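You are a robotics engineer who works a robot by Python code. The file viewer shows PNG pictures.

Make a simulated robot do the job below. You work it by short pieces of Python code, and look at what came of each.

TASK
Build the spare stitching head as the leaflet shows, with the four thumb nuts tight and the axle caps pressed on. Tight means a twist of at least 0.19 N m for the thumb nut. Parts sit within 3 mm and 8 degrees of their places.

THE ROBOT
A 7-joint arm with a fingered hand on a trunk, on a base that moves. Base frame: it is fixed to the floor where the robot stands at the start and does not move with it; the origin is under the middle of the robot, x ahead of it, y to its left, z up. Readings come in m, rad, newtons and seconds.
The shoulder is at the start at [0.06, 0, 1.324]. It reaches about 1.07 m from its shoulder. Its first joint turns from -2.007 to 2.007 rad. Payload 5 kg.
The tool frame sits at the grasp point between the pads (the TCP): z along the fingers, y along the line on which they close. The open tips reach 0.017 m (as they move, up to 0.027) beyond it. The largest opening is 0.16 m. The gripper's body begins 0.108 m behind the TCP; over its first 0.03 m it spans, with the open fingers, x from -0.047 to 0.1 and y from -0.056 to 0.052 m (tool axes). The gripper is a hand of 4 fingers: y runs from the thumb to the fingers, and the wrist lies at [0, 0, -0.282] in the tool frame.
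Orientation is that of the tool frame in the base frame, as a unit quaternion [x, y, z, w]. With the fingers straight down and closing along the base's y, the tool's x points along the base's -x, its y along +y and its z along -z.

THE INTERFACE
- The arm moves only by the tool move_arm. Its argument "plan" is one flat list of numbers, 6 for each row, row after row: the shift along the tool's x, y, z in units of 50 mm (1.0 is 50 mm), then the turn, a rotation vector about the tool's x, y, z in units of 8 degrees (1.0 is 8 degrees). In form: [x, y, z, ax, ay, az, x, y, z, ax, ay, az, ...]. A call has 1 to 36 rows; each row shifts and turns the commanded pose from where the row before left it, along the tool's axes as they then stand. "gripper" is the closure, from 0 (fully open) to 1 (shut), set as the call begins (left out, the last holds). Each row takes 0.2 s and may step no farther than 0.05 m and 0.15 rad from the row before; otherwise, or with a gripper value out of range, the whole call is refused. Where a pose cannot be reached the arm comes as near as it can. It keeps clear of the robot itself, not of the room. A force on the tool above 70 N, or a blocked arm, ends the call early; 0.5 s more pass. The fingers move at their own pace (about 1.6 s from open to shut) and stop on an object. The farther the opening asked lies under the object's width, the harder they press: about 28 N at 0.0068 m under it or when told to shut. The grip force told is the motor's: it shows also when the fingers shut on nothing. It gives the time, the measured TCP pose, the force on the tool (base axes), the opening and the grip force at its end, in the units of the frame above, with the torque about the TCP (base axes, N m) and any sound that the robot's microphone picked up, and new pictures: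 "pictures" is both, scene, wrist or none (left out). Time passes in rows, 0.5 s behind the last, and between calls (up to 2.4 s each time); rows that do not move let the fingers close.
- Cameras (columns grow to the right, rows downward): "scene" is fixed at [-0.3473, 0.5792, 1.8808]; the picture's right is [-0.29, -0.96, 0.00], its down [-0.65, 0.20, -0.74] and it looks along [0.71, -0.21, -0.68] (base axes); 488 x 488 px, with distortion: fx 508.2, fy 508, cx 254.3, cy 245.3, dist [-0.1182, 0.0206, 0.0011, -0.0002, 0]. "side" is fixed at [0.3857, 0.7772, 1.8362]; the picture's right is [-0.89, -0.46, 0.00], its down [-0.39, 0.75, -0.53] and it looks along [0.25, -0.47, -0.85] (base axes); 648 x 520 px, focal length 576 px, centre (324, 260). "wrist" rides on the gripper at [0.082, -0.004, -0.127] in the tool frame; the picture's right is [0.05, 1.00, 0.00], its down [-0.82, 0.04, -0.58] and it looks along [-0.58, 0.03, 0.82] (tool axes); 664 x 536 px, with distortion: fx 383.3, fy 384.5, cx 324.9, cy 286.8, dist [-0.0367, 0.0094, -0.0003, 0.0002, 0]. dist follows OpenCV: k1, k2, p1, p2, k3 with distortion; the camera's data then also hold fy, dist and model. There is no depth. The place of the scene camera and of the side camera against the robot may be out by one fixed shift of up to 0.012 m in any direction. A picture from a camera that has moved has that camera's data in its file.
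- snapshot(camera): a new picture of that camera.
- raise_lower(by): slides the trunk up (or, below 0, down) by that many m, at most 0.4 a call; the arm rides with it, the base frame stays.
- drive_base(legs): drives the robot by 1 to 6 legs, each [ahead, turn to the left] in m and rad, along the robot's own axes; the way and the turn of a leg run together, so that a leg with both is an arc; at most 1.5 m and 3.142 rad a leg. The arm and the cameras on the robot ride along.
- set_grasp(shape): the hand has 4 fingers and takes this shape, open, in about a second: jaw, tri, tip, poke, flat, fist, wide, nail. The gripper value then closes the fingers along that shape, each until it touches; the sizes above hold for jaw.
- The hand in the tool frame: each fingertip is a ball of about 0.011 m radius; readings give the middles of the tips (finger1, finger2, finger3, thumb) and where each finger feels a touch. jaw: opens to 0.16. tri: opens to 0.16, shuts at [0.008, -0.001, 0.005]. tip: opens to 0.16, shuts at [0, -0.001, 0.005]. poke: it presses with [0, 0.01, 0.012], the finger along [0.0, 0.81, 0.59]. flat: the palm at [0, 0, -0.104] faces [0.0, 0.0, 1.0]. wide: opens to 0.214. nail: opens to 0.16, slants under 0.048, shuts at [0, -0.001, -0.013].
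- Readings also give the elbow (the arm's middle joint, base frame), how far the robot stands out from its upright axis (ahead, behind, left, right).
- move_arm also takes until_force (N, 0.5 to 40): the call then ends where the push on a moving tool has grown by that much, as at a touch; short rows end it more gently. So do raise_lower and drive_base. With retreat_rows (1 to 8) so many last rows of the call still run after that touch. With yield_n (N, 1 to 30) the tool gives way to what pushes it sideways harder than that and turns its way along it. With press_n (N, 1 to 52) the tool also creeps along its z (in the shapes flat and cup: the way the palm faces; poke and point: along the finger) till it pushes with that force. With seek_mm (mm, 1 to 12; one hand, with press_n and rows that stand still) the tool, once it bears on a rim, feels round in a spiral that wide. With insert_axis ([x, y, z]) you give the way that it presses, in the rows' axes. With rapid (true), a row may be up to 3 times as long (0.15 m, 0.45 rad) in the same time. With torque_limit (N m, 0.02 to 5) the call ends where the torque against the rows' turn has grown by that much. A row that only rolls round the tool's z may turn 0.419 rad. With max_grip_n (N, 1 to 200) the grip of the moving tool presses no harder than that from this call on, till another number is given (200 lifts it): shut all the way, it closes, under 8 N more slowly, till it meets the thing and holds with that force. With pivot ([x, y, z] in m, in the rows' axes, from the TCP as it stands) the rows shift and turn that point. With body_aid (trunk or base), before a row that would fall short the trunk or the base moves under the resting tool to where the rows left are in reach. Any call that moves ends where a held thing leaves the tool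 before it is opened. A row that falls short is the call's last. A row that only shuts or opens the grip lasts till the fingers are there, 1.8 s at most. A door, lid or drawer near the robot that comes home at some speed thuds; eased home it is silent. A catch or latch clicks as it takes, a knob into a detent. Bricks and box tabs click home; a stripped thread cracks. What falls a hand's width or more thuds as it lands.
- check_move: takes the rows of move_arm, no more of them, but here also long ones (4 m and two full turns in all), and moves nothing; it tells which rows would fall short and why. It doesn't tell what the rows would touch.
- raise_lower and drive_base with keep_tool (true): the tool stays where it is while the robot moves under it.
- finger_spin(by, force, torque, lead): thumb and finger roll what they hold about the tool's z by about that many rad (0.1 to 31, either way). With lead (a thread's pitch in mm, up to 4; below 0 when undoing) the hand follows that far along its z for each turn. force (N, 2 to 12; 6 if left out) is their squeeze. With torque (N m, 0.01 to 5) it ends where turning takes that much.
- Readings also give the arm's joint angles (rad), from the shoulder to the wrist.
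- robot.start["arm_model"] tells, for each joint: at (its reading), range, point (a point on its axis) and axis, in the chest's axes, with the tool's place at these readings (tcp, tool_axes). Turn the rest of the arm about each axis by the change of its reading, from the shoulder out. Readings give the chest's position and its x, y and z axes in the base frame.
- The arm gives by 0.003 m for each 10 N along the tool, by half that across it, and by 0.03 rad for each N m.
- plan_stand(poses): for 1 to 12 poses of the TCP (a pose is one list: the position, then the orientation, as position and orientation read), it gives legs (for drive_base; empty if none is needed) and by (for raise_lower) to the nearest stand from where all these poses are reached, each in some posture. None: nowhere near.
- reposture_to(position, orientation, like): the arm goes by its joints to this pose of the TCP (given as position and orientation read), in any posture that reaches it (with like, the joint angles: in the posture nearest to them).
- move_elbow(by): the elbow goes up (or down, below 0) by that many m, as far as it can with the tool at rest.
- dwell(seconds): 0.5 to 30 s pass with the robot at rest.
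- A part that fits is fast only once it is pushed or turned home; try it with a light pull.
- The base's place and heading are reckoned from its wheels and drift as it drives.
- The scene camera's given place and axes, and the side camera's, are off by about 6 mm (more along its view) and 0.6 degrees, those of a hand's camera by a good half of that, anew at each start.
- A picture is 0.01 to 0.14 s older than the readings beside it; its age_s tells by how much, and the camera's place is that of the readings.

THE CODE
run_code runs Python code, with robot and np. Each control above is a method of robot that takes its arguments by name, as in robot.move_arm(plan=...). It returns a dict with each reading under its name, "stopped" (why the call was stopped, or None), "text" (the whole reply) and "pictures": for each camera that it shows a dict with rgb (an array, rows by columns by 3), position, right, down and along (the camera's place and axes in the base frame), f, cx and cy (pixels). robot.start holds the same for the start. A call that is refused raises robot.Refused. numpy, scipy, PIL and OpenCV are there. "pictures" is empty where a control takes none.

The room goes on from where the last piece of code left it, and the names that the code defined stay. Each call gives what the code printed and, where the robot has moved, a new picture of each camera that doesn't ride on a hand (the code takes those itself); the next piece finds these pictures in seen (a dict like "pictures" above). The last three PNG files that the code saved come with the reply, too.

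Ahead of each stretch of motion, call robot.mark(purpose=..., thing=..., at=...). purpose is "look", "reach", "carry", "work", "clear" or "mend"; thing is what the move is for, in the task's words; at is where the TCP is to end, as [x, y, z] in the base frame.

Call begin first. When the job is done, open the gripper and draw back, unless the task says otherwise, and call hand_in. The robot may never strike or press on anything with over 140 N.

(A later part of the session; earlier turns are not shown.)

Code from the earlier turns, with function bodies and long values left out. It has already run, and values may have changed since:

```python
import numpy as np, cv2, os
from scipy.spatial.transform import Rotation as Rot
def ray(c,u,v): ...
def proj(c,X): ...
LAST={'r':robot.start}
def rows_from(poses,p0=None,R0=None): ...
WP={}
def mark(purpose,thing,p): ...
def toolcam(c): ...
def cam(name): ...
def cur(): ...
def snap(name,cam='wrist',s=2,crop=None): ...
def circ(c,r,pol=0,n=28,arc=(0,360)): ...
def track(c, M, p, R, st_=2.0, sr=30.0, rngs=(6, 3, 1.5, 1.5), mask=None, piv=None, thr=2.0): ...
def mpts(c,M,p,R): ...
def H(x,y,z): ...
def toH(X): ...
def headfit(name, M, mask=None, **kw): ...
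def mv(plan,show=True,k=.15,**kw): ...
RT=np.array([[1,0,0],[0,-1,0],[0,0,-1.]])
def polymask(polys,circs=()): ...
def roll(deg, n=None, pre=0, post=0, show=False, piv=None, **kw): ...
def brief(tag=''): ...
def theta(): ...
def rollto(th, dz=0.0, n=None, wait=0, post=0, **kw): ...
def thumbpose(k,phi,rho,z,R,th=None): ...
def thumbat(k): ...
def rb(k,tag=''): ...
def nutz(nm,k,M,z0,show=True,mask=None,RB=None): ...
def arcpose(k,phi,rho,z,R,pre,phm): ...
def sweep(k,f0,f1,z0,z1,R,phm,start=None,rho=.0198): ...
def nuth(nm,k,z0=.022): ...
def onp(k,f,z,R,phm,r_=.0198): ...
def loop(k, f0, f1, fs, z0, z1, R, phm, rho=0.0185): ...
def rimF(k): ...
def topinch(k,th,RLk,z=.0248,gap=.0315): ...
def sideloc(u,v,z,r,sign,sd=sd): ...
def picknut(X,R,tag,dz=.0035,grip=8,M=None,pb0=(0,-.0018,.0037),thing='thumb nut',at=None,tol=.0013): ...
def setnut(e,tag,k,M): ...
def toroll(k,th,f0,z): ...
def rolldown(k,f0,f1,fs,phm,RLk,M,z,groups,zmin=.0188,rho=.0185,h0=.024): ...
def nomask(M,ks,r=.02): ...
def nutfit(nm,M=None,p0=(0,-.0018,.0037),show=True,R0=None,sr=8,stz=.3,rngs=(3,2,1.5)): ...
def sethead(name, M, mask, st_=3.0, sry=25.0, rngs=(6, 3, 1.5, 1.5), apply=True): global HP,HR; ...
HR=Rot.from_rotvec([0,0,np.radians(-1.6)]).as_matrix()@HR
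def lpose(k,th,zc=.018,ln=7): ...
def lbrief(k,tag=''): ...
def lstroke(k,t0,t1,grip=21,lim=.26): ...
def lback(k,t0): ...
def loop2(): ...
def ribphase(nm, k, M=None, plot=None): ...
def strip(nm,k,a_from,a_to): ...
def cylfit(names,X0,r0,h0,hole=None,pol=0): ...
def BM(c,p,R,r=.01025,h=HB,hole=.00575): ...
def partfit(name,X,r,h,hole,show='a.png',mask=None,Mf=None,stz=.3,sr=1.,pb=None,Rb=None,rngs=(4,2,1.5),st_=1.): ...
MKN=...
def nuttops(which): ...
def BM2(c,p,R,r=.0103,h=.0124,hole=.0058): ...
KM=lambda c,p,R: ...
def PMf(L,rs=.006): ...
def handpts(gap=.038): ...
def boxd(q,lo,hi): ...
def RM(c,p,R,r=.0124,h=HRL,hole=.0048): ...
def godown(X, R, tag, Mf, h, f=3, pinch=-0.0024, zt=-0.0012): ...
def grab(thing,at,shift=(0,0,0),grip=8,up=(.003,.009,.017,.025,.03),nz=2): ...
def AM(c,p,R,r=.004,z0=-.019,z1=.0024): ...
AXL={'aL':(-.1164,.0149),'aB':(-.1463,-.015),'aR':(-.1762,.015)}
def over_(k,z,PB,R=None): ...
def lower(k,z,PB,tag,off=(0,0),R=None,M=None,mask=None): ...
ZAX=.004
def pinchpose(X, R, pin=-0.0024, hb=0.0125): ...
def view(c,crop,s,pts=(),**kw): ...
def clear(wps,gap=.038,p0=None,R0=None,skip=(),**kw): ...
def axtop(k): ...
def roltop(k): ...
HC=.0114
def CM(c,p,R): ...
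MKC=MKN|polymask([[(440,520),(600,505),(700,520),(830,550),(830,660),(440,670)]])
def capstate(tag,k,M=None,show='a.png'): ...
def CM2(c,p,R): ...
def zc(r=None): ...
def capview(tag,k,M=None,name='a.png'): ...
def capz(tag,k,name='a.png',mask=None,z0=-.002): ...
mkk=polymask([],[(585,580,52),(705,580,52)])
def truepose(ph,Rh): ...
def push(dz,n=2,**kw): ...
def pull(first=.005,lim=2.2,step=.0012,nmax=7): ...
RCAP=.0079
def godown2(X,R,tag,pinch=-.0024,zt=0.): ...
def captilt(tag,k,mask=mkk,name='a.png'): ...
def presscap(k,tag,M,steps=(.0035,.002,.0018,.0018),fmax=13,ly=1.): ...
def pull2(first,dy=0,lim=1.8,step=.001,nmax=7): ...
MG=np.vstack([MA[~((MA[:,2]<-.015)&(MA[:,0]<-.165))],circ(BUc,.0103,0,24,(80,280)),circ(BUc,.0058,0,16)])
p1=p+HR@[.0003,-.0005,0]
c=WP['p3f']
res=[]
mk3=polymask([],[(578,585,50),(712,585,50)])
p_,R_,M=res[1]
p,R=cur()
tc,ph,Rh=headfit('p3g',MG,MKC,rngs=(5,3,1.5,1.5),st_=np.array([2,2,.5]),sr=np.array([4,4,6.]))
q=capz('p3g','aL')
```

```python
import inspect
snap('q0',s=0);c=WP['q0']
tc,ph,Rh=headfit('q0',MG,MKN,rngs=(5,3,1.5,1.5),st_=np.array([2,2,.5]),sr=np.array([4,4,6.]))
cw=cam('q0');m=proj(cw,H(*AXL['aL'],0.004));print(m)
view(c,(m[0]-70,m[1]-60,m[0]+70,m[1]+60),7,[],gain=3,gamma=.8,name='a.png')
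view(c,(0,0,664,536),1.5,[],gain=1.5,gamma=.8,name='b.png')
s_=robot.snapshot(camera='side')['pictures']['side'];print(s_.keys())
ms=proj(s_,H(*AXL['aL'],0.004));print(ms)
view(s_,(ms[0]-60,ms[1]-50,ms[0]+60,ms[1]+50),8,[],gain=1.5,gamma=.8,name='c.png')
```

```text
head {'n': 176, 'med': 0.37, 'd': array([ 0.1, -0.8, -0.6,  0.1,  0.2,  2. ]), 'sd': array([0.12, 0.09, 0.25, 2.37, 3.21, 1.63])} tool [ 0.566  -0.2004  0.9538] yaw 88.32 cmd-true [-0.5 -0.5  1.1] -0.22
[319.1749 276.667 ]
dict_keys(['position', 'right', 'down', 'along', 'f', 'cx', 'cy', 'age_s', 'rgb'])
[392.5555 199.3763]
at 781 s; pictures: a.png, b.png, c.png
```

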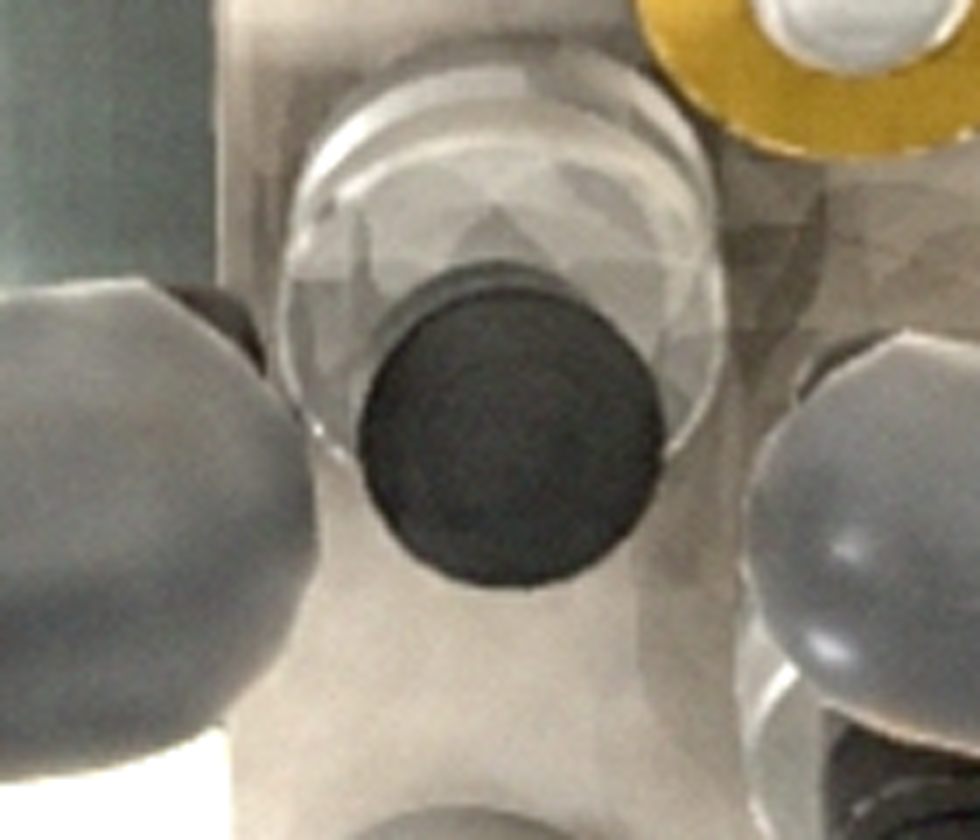

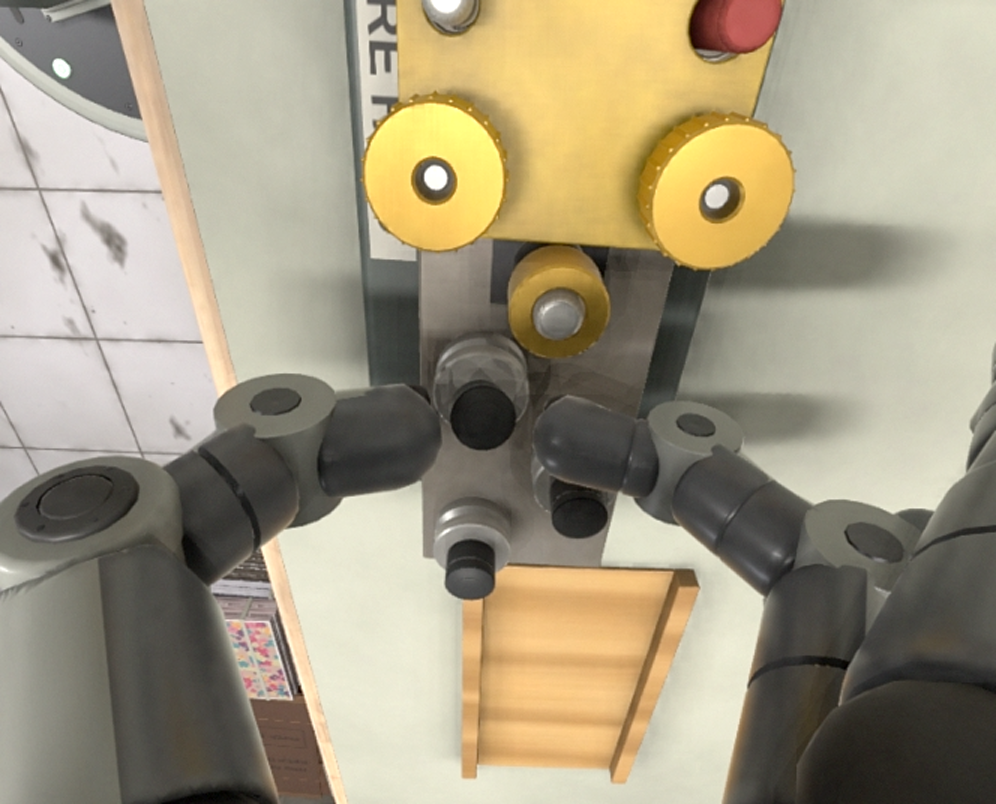

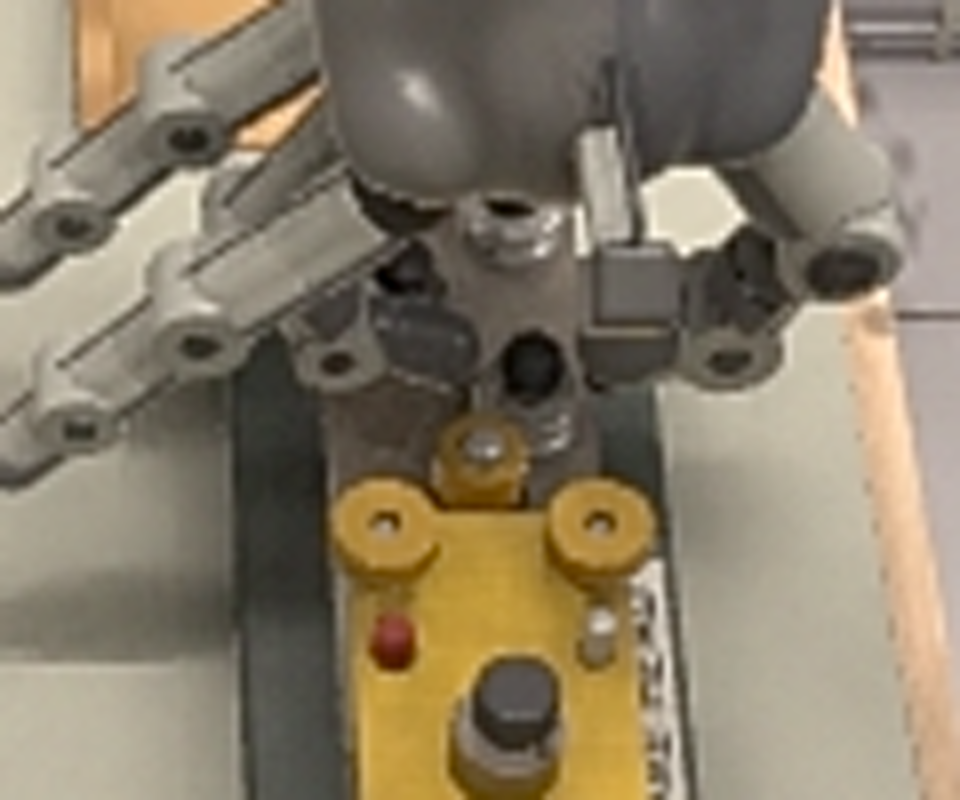

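```python
def capfree(tag,k,ln0=24,z0=.002,x0=-.001,mask=None,name='a.png'):
    c=cam(tag);p0=H(AXL[k][0]+x0,AXL[k][1],z0);R_=HR@Rot.from_rotvec(np.radians([0,ln0,0])).as_matrix()
    for it in range(3):
        o=R_.T@(np.array(c['position'])-p0);a=np.degrees(np.arctan2(o[1],o[0]))
        M=np.vstack([circ((0,0,0),RCAP,1,16,(a-50,a+50)),circ((0,0,HC),RCAP,0,16,(a-45,a+45)),circ((0,0,HC),RCAP,1,36,(a+180-95,a+180+95))])
        p0,R_,i=track(c,M,p0,R_,st_=np.array([4,4,4.]),sr=np.array([200,200,.01]),rngs=(4,2.5,1.5),mask=mask)
    ln=np.degrees(np.arcsin((HR.T@R_)[:2,2]));a0=np.array([*AXL[k],0])
    print(tag,'base',np.round((toH(p0)-a0)*1000,2),'top',np.round((toH(p0+R_@[0,0,HC])-a0)*1000,2),'lean',np.round(ln,1),i['med'],i['n'],i['sd'])
    m=proj(c,p0+[0,0,.005]);view(WP[tag],(m[0]-45,m[1]-50,m[0]+45,m[1]+40),9,[(mpts(c,M,p0,R_),(255,0,0))],gain=3,gamma=.8,name=name)
    return p0,R_
pc,Rcap=capfree('q0','aL')
pt,Rt=truepose(ph,Rh)
print('in tool: base',Rt.T@(pc-pt)*1000,'top',Rt.T@(pc+Rcap@[0,0,HC]-pt)*1000)
print('axle top in tool',Rt.T@(H(*AXL['aL'],ZAX)-pt)*1000)
print('tool axes in head',np.round(HR.T@Rt,3))
# the same fit on the two finished caps, as a check of its bias
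capfree('q0','aR',0,-.003,0,name='b.png');
```

```text
q0 base [-0.48 -0.02  0.8 ] top [ 4.11 -0.97 11.19] lean [23.7 -4.8] 0.06 68 [ 0.29  0.43  0.73 21.74 22.53  0.01]
in tool: base [-0.1014 -2.7954 -0.3506] top [  4.5035  -2.0545 -10.7528]
axle top in tool [ 0.382  -2.8805 -3.5466]
tool axes in head [[ 1.     0.004  0.002]
 [ 0.004 -1.     0.022]
 [ 0.002 -0.022 -1.   ]]
q0 base [-0.86 -0.13 -4.27] top [-1.27 -0.11  7.13] lean [-2.1  0.1] 0.09 68 [ 0.6   1.03  0.95 18.3  26.66  0.01]
at 781 s; pictures: a.png, b.png
```

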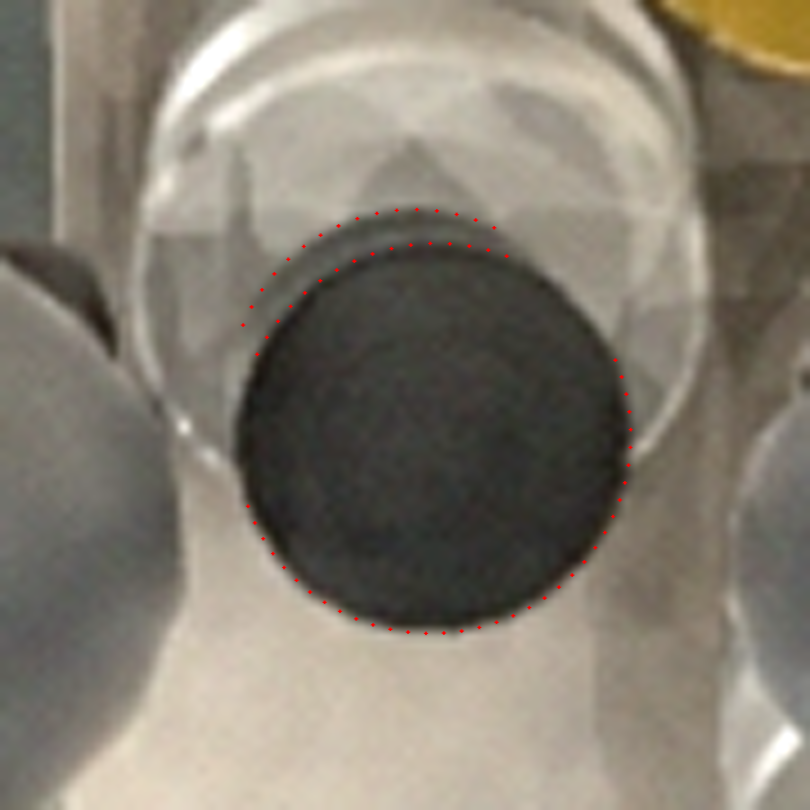

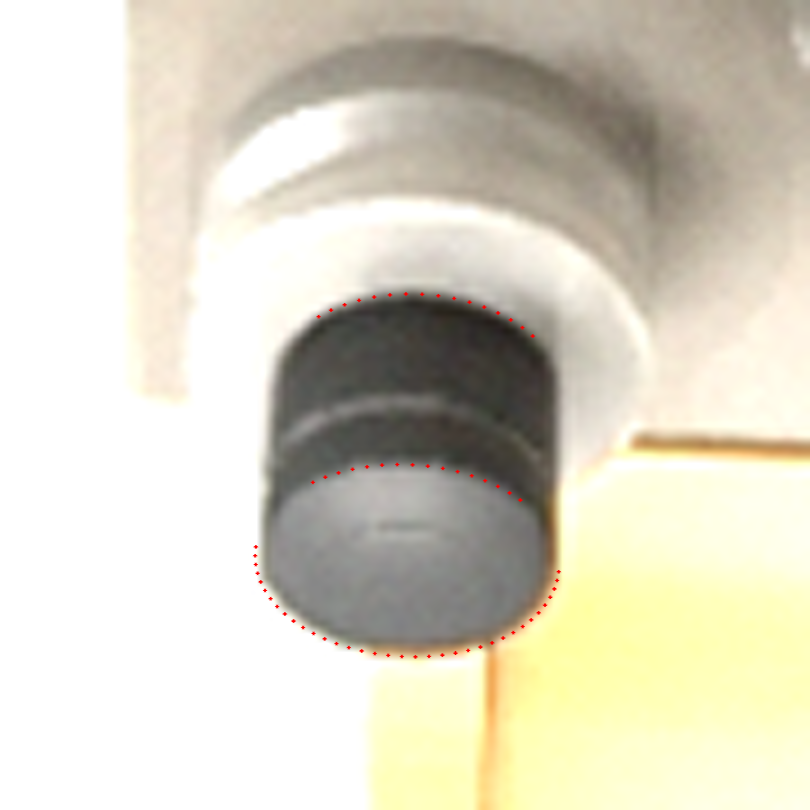

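```python
p,R=cur();mark('mend','axle cap',p+R@[.0036,0,.001])
r=mv(rows_from([(p+R@[.0036*t,0,.001*t],R) for t in(.5,1)]),k=0,show=False);zc()
r=mv([0]*18,gripper=1,max_grip_n=4,k=0,show=False);zc()
snap('q1',s=0);tc,ph,Rh=headfit('q1',MG,MKC,rngs=(5,3,1.5,1.5),st_=np.array([2,2,.5]),sr=np.array([4,4,6.]))
pt,Rt=truepose(ph,Rh);print('tcp vs axle',(toH(pt)-[*AXL['aL'],0])*1000, r['fingertips'])
pc,Rcap=capfree('q1','aL',mask=mkk)
```

```text
t 781.8 base [-113.2   14.2   -0.2] F [-0.1 -0.8 -0.1] T [-0.02 -0.02 -0.01] gap 0.0221 g 0.1 heard None [] 
t 783.5 base [-113.4   14.1   -0.1] F [ 0.4  0.1 -0.1] T [0.01 0.   0.03] gap 0.0122 g 4.0 heard None [(0, 7, -10), (-1, -8, -13)] 
head {'n': 180, 'med': 0.38, 'd': array([ 0. , -0.5, -0.1,  0.4, -0. ,  0.6]), 'sd': array([0.11, 0.08, 0.23, 2.23, 3.1 , 1.53])} tool [ 0.5657 -0.1965  0.9531] yaw 88.20 cmd-true [-0.1 -0.9  0.8] -0.10
tcp vs axle [ 3.606  -2.3888 -0.264 ] [[0.0302, 0.107, -0.0014], [0.0003, 0.0166, -0.0117], [-0.0299, 0.1059, -0.0015], [0.0, -0.0203, -0.0146]]
q1 base [-0.48  0.13  0.97] top [ 3.79 -1.39 11.43] lean [22.  -7.6] 0.07 24 [ 0.58  0.77  1.23 37.48 59.28  0.01]
at 784 s; pictures: scene, side, a.png
```

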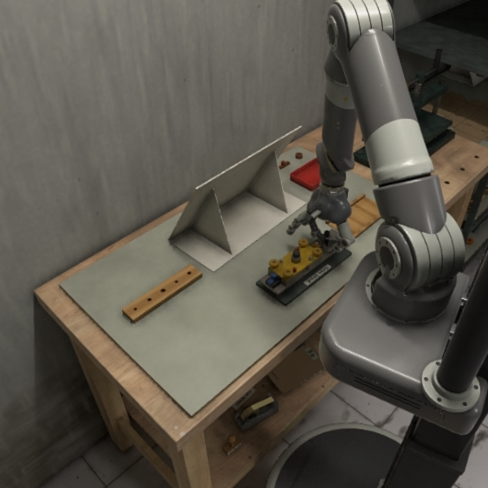

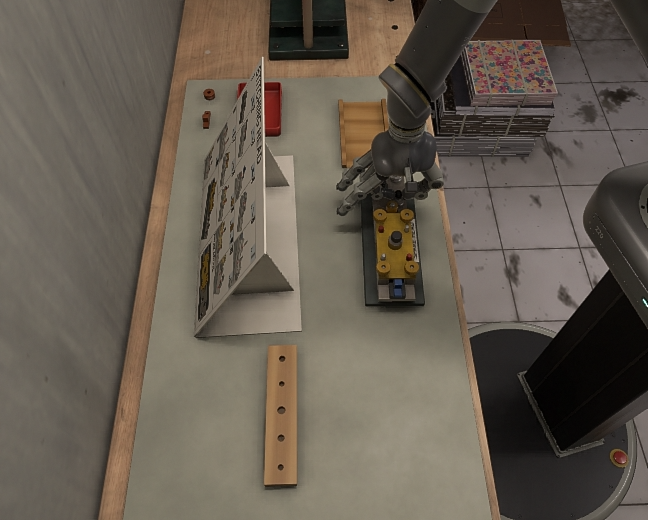

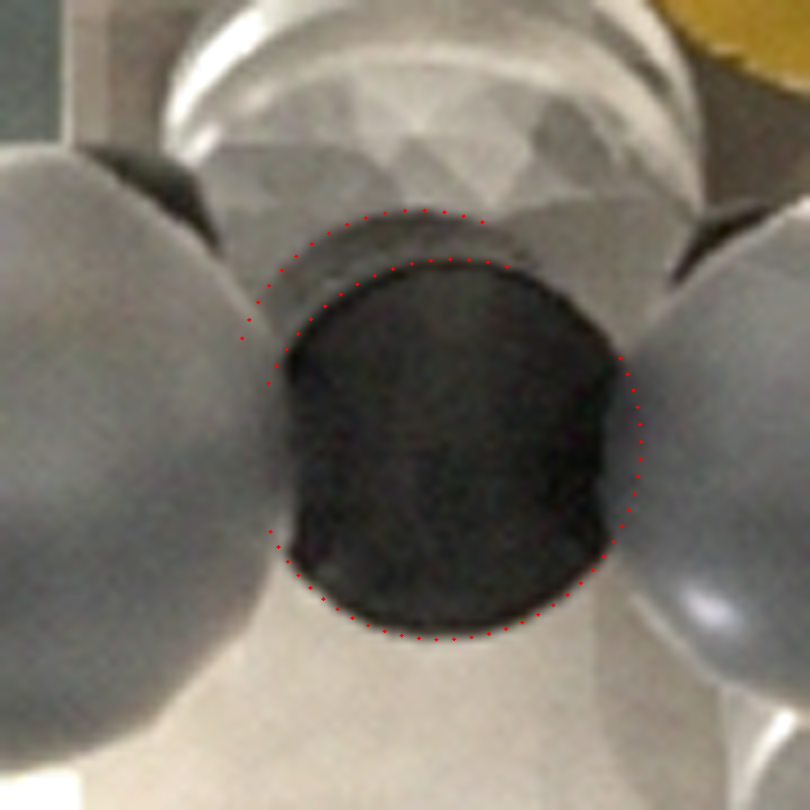

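```python
p,R=cur();mark('mend','axle cap',p+R@[-.0038,-.001,0])
r=mv(rows_from([(p+R@[-.0022*t,-.0006*t,0],R) for t in(.33,.67,1)]),k=0,show=False);zc()
snap('q2',s=0);tc,ph,Rh=headfit('q2',MG,MKC,rngs=(5,3,1.5,1.5),st_=np.array([2,2,.5]),sr=np.array([4,4,6.]))
pt,Rt=truepose(ph,Rh);print('tcp vs axle',(toH(pt)-[*AXL['aL'],0])*1000, r['fingertips'])
pc,Rcap=capfree('q2','aL',ln0=12,z0=.001,x0=-.0003,mask=mkk)
```

```text
t 784.4 base [-115.2   13.7    0.6] F [ 1.4  0.8 -0.1] T [-0.02 -0.01  0.02] gap 0.0122 g 4.3 heard None [(0, 7, -11), (0, -9, -12)] 
head {'n': 175, 'med': 0.52, 'd': array([-0.5,  0.3, -0.5, -0.8,  0.2, -0.1]), 'sd': array([0.11, 0.11, 0.25, 2.69, 3.27, 1.77])} tool [ 0.5652 -0.1981  0.9539] yaw 88.23 cmd-true [-0.2 -1.5 -0. ] -0.14
tcp vs axle [ 1.9986 -1.8798  0.5589] [[0.03, 0.1063, -0.0004], [0.0003, 0.0166, -0.0117], [-0.0303, 0.1045, -0.0015], [0.0, -0.0203, -0.0146]]
q2 base [-0.35  0.38  1.18] top [ 2.38 -1.06 12.16] lean [13.9 -7.2] 0.07 25 [ 0.51  0.77  1.32 34.3  51.99  0.01]
at 784 s; pictures: scene, side, a.png
```

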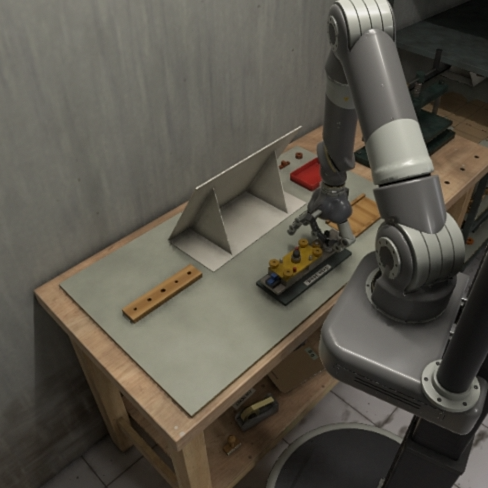

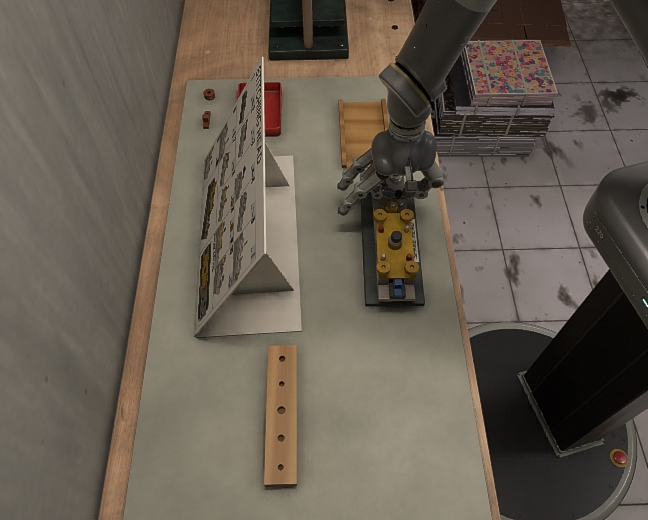

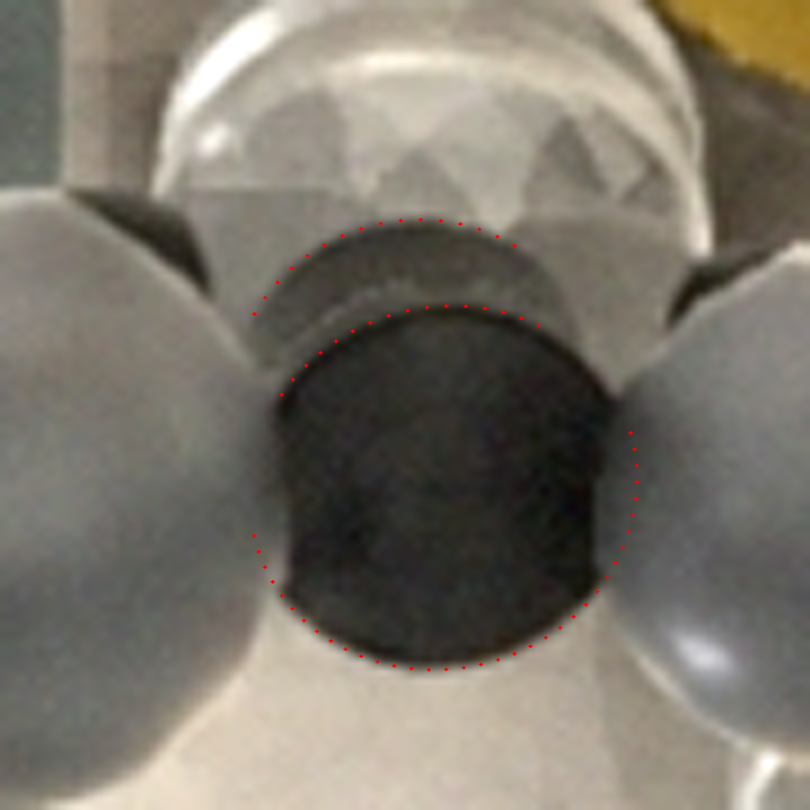

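```python
zc()
snap('q2b',s=0);tc,ph,Rh=headfit('q2b',MG,MKC,rngs=(5,3,1.5,1.5),st_=np.array([2,2,.5]),sr=np.array([4,4,6.]))
pt,Rt=truepose(ph,Rh);print('tcp vs axle',(toH(pt)-[*AXL['aL'],0])*1000)
pc,Rcap=capfree('q2b','aL',ln0=12,z0=.001,x0=-.0003,mask=mkk)
```

```text
t 784.4 base [-115.2   13.7    0.6] F [ 1.4  0.8 -0.1] T [-0.02 -0.01  0.02] gap 0.0122 g 4.3 heard None [(0, 7, -11), (0, -9, -12)] 
head {'n': 174, 'med': 0.51, 'd': array([-0.6,  0.3, -0.5, -0.9,  0.1, -0.6]), 'sd': array([0.12, 0.11, 0.26, 2.68, 3.33, 1.82])} tool [ 0.5652 -0.198   0.9539] yaw 88.21 cmd-true [-0.2 -1.5 -0. ] -0.11
tcp vs axle [ 2.0263 -1.8698  0.5503]
q2b base [-0.31  0.4   1.16] top [ 2.4  -1.04 12.14] lean [13.8 -7.3] 0.08 25 [ 0.51  0.76  1.32 34.18 51.01  0.01]
at 784 s; pictures: a.png
```

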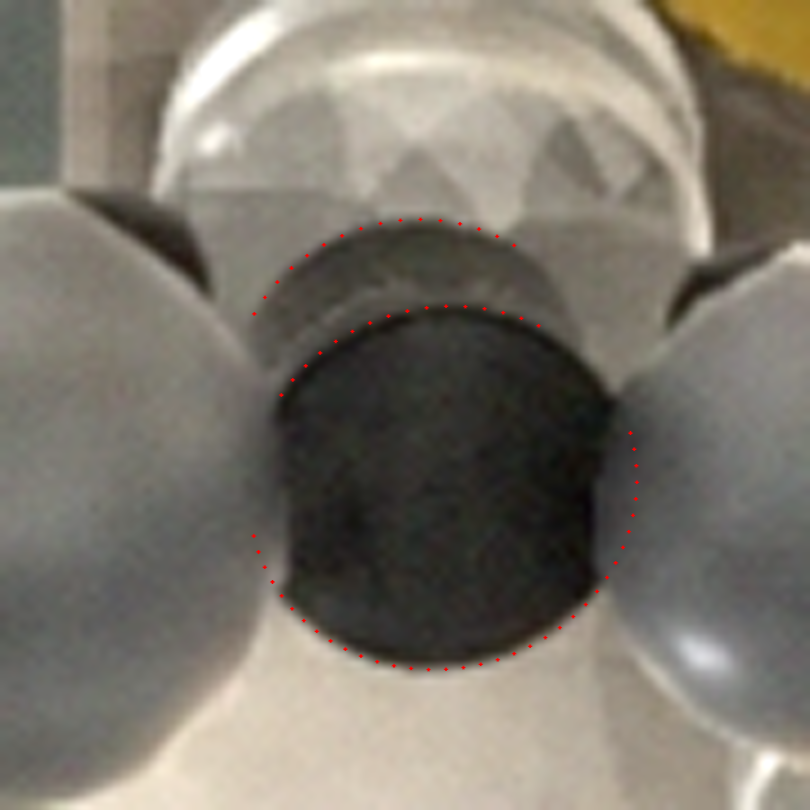

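```python
p,R=cur();mark('mend','axle cap',p+R@[-.0025,-.0009,0])
r=mv(rows_from([(p+R@[-.0025*t,-.0009*t,.0003*t],R) for t in(.33,.67,1)]),k=0,show=False);zc()
snap('q3',s=0);tc,ph,Rh=headfit('q3',MG,MKC,rngs=(5,3,1.5,1.5),st_=np.array([2,2,.5]),sr=np.array([4,4,6.]))
pt,Rt=truepose(ph,Rh);print('tcp vs axle',(toH(pt)-[*AXL['aL'],0])*1000, r['fingertips'])
pc,Rcap=capfree('q3','aL',ln0=2,z0=.001,x0=0,mask=mkk)
```

```text
t 785.3 base [-117.1   17.4   -0.1] F [-0.4  1.1 -0.3] T [-0.   -0.02  0.02] gap 0.0119 g 3.6 heard None [(0, 8, -11), (1, -9, -10)] 
head {'n': 169, 'med': 0.46, 'd': array([ 0.3, -1.3, -0.1,  1. , -0.5,  3.8]), 'sd': array([0.13, 0.1 , 0.26, 2.32, 3.4 , 1.94])} tool [ 0.5642 -0.2014  0.9531] yaw 88.33 cmd-true [-0.2 -0.6  0.6] -0.23
tcp vs axle [-1.3715 -0.9971 -0.303 ] [[0.03, 0.1063, -0.0004], [-0.0002, 0.0148, -0.012], [-0.0303, 0.1045, -0.0015], [-0.0002, -0.0189, -0.0139]]
q3 base [-0.29  0.47  1.01] top [ 1.63 -0.43 12.22] lean [ 9.7 -4.5] 0.08 29 [ 0.48  0.83  1.53 29.9  43.9   0.01]
at 785 s; pictures: scene, side, a.png
```

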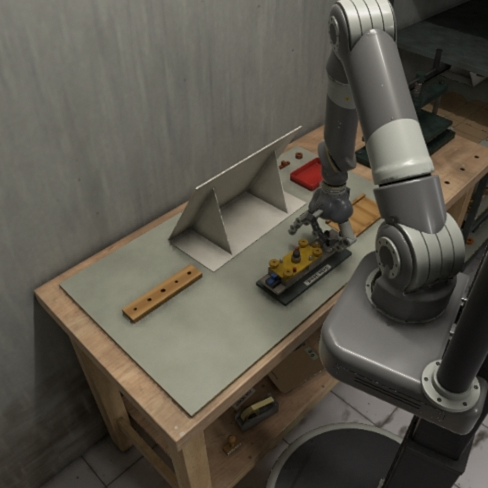

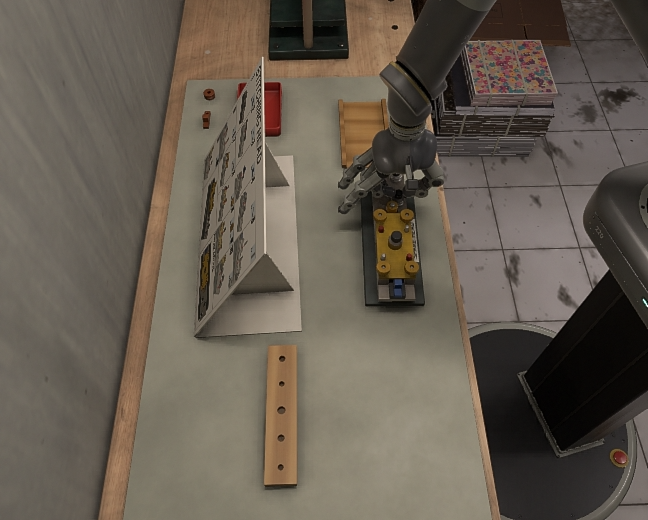

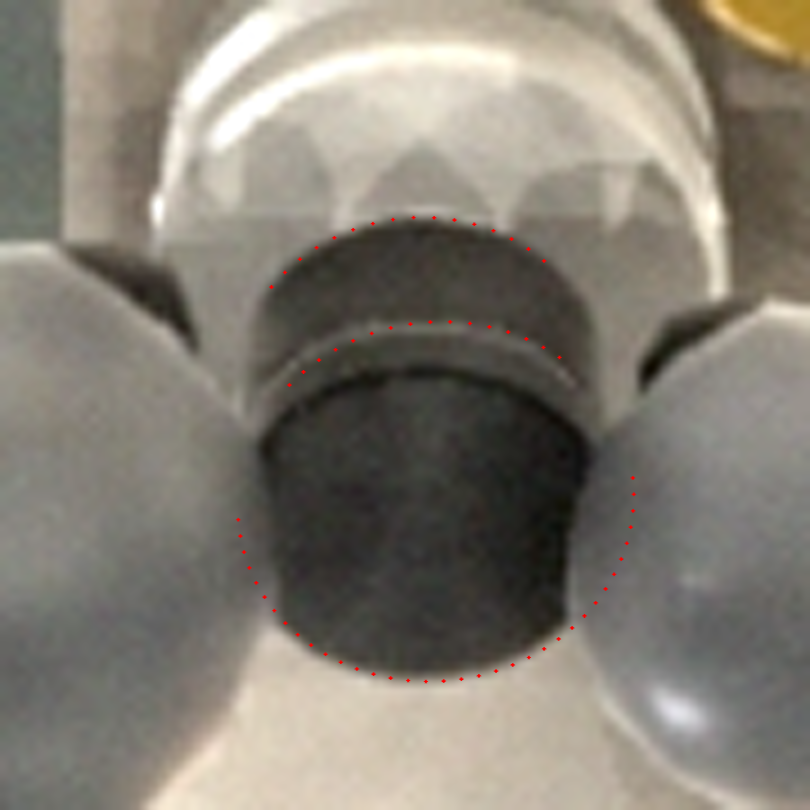

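```python
def capfree(tag,k,ln0=24,z0=.002,x0=-.001,mask=None,name='a.png',sxy=4.):
    c=cam(tag);p0=H(AXL[k][0]+x0,AXL[k][1],z0);R_=HR@Rot.from_rotvec(np.radians([0,ln0,0])).as_matrix()
    for it in range(3):
        o=R_.T@(np.array(c['position'])-p0);a=np.degrees(np.arctan2(o[1],o[0]))
        M=np.vstack([circ((0,0,0),.0077,1,16,(a-55,a+55)),circ((0,0,HC),.0077,1,16,(a-45,a+45)),circ((0,0,HC),.0077,1,20,(a+180-45,a+180+45))])
        p0,R_,i=track(c,M,p0,R_,st_=np.array([sxy,sxy,4.]),sr=np.array([200,200,.01]),rngs=(3,2,1.5),mask=mask)
    ln=np.degrees(np.arcsin((HR.T@R_)[:2,2]));a0=np.array([*AXL[k],0])
    print(tag,'base',np.round((toH(p0)-a0)*1000,2),'top',np.round((toH(p0+R_@[0,0,HC])-a0)*1000,2),'lean',np.round(ln,1),i['med'],i['n'],i['sd'])
    m=proj(c,p0+[0,0,.005]);view(WP[tag],(m[0]-45,m[1]-50,m[0]+45,m[1]+40),9,[(mpts(c,M,p0,R_),(255,0,0))],gain=3,gamma=.8,name=name)
    return p0,R_
pc,Rcap=capfree('q3','aL',ln0=0,z0=-.0005,x0=0,mask=mkk,sxy=.3)
pc,Rcap=capfree('q3','aL',ln0=0,z0=-.0005,x0=0,mask=None,name='b.png')
print('in tool: base',Rt.T@(pc-pt)*1000,'top',Rt.T@(pc+Rcap@[0,0,HC]-pt)*1000)
captilt('q3','aL',name='c.png')
```

```text
q3 base [0.02 0.24 0.18] top [ 0.08  0.13 11.58] lean [ 0.3 -0.6] 0.05 27 [ 0.24  0.27  0.53 34.05 45.46  0.01]
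q3 base [0.05 0.33 0.23] top [ 0.13  0.08 11.63] lean [ 0.4 -1.2] 0.06 52 [ 0.35  0.49  0.77 17.17 25.82  0.01]
in tool: base [ 1.4315 -1.3343 -0.5002] top [  1.5417  -1.3418 -11.8996]
q3 base [-116.42   14.97   -2.78] lean x,y [1.5 0.8] 0.28 23
at 785 s; pictures: a.png, b.png, c.png
```

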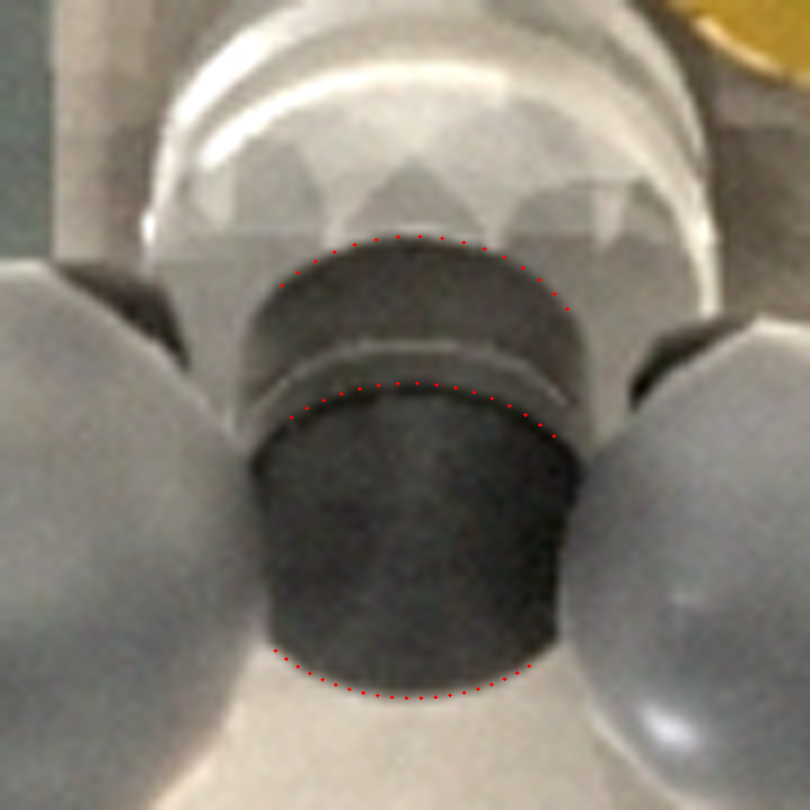

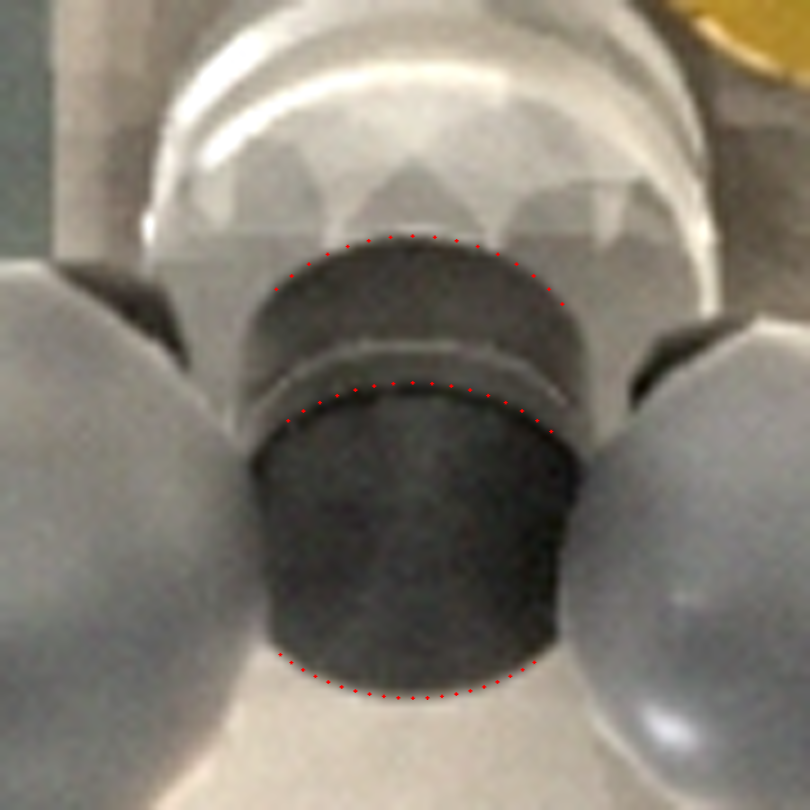

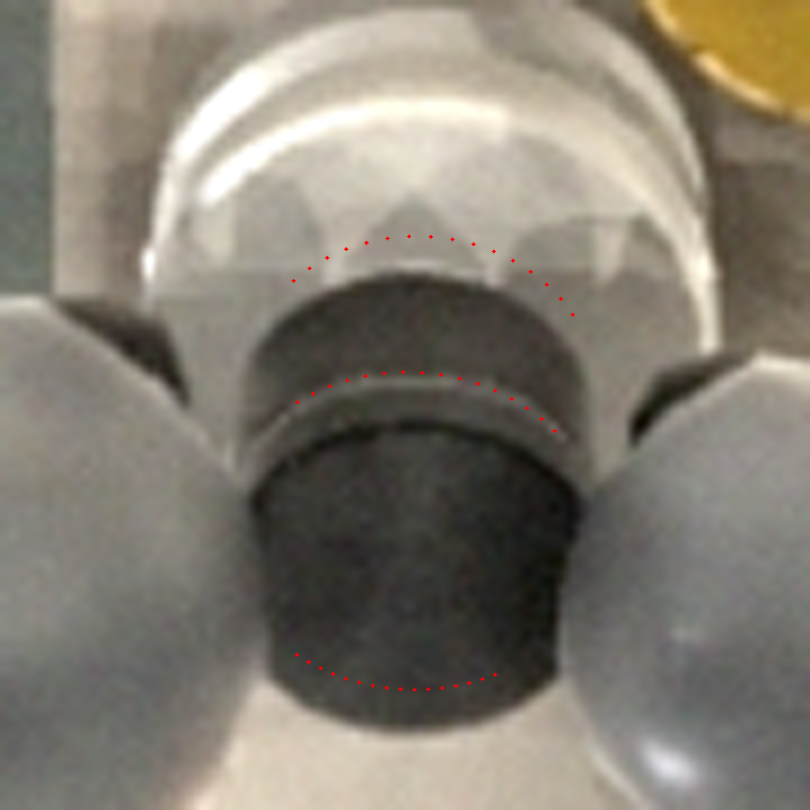

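```python
p,R=cur();mark('mend','axle cap',p+R@[.0012,.001,.0005])
r=mv([0]*6+rows_from([(p+R@[.0012*t,.001*t,.0005*t],R) for t in(.5,1)]),gripper=1-.022/.16,k=0,show=False);zc()
snap('q4',s=0);tc,ph,Rh=headfit('q4',MG,MKN,rngs=(5,3,1.5,1.5),st_=np.array([2,2,.5]),sr=np.array([4,4,6.]))
pt,Rt=truepose(ph,Rh);print('tcp vs axle',(toH(pt)-[*AXL['aL'],0])*1000)
pc,Rcap=capfree('q4','aL',ln0=0,z0=-.0018,x0=0,mask=None,sxy=.3)
print('in tool: base',Rt.T@(pc-pt)*1000,'top',Rt.T@(pc+Rcap@[0,0,HC]-pt)*1000)
```

```text
t 787.0 base [-119.    15.2    1.7] F [-0.  -0.4 -0.1] T [-0.02  0.01 -0.01] gap 0.0221 g 0.2 heard None [] 
head {'n': 177, 'med': 0.47, 'd': array([-1.4,  0. , -0.4, -0. ,  0.1,  0.5]), 'sd': array([0.11, 0.1 , 0.25, 2.52, 3.32, 1.79])} tool [ 0.5646 -0.2006  0.9537] yaw 88.26 cmd-true [ 0.3 -0.3 -0.6] -0.17
tcp vs axle [-0.5366 -1.4225  0.3423]
q4 base [ 0.17  0.37 -0.77] top [ 0.58  0.42 10.62] lean [2.1 0.3] 0.07 52 [ 0.22  0.25  0.43 18.59 25.36  0.01]
in tool: base [ 0.7078 -1.7602  1.158 ] top [  1.1504  -2.0815 -10.2289]
at 787 s; pictures: scene, side, a.png
```

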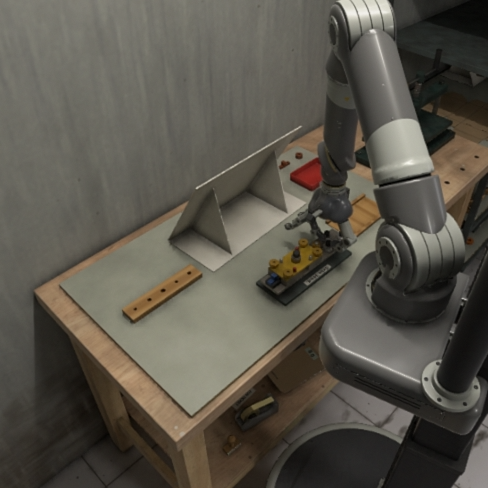

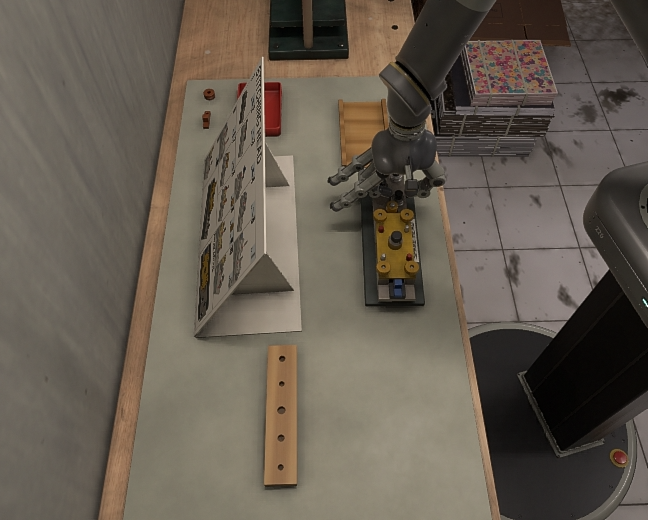

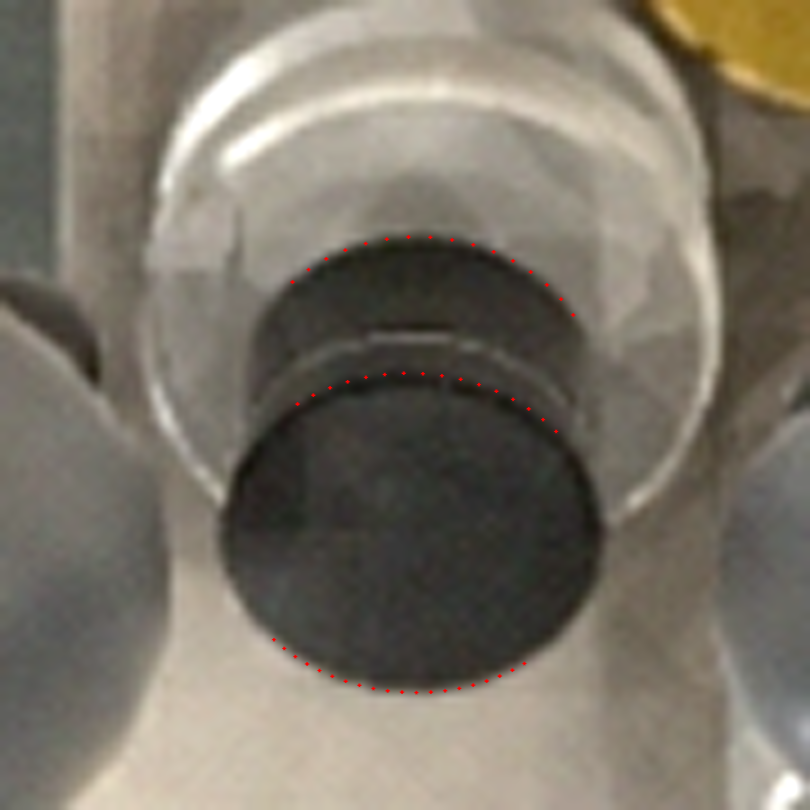

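```python
capz('q4','aL',z0=-.001);captilt('q4','aL',mask=None,name='b.png')
print([k for k in WP if k[0] in 'pq'])
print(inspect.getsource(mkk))
```

```text
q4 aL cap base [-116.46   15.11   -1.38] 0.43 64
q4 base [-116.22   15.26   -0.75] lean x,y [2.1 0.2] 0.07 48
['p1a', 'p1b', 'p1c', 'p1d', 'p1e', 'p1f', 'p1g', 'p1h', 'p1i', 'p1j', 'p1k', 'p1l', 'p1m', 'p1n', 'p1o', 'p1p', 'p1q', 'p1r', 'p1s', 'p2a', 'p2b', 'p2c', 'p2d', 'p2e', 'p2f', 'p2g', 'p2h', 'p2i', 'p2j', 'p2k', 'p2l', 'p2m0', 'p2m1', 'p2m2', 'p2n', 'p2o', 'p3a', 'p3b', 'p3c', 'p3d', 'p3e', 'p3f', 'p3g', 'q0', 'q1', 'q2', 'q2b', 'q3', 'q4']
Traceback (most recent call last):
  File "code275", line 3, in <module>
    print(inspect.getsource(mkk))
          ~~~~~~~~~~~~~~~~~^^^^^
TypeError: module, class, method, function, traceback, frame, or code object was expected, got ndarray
at 787 s; pictures: a.png, b.png
```

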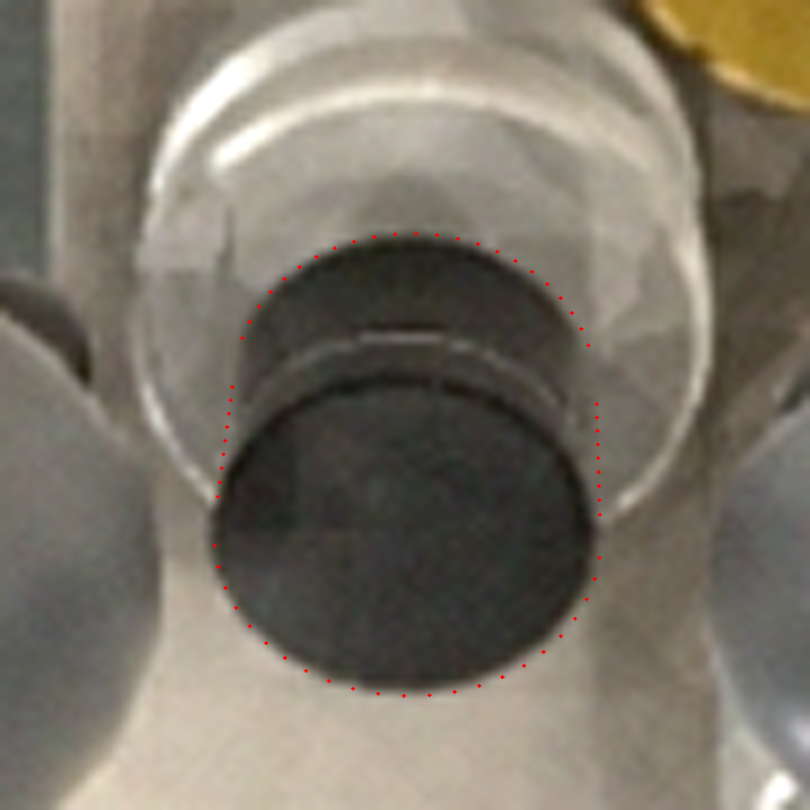

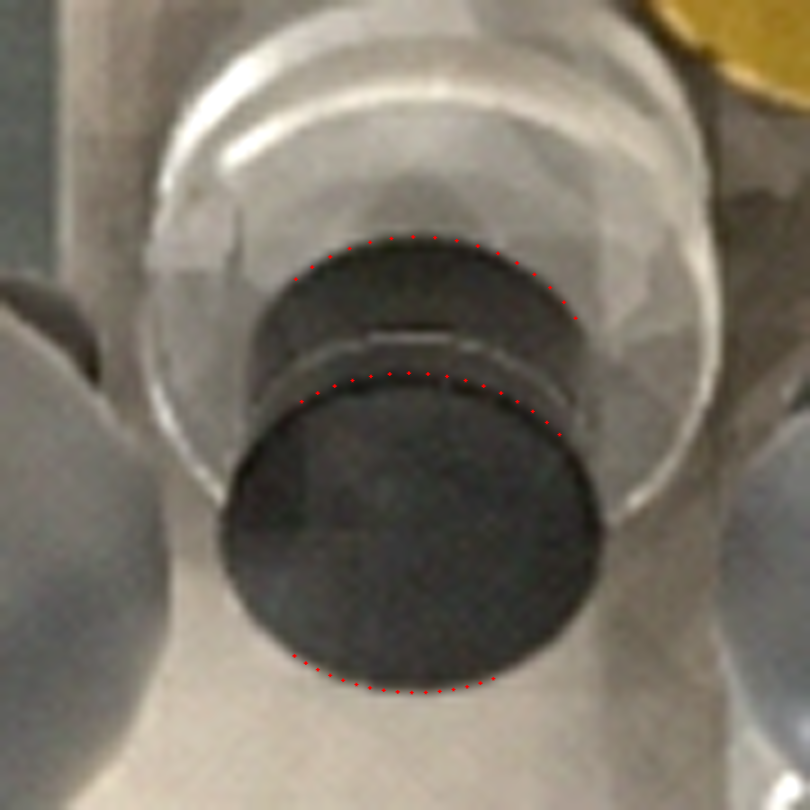

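```python
p,R=cur();mark('work','axle cap',p+R@[.0006,.0006,.0003])
r=mv(rows_from([(p+R@[.0006,.0006,.0003],R)])+[0]*12,gripper=1,max_grip_n=12,k=0,show=False);zc()
snap('q5',s=0);tc,ph,Rh=headfit('q5',MG,MKC,rngs=(5,3,1.5,1.5),st_=np.array([2,2,.5]),sr=np.array([4,4,6.]))
pt,Rt=truepose(ph,Rh);print('tcp vs axle',(toH(pt)-[*AXL['aL'],0])*1000,r['fingertips'])
pc,Rcap=capfree('q5','aL',ln0=0,z0=-.001,x0=0,mask=mkk,sxy=.3)
print('in tool: base',Rt.T@(pc-pt)*1000,'top',Rt.T@(pc+Rcap@[0,0,HC]-pt)*1000)
```

```text
t 788.9 base [-116.8   14.1   -0.5] F [-1.   0.4  1.9] T [0.01 0.04 0.01] gap 0.0096 g 11.7 heard None [(-1, 6, -8), (-1, -10, -8)] 
head {'n': 173, 'med': 0.49, 'd': array([-0.3, -0.1, -0.1,  1.1, -0.4, -2.3]), 'sd': array([0.11, 0.09, 0.23, 2.46, 3.28, 1.84])} tool [ 0.5651 -0.1999  0.9525] yaw 88.06 cmd-true [ 0.5 -0.4  0.3] 0.04
tcp vs axle [ 0.1689 -1.8532 -0.8891] [[0.0299, 0.1062, 0.0], [0.0001, 0.0141, -0.0121], [-0.0297, 0.1057, -0.0001], [-0.0002, -0.0182, -0.0139]]
q5 base [ 0.01 -0.23 -1.65] top [0.33 0.3  9.73] lean [1.6 2.7] 0.08 25 [ 0.25  0.27  0.54 33.98 62.54  0.01]
in tool: base [-0.165  -1.6049  0.7938] top [  0.1993  -2.3788 -10.5741]
at 789 s; pictures: scene, side, a.png
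```

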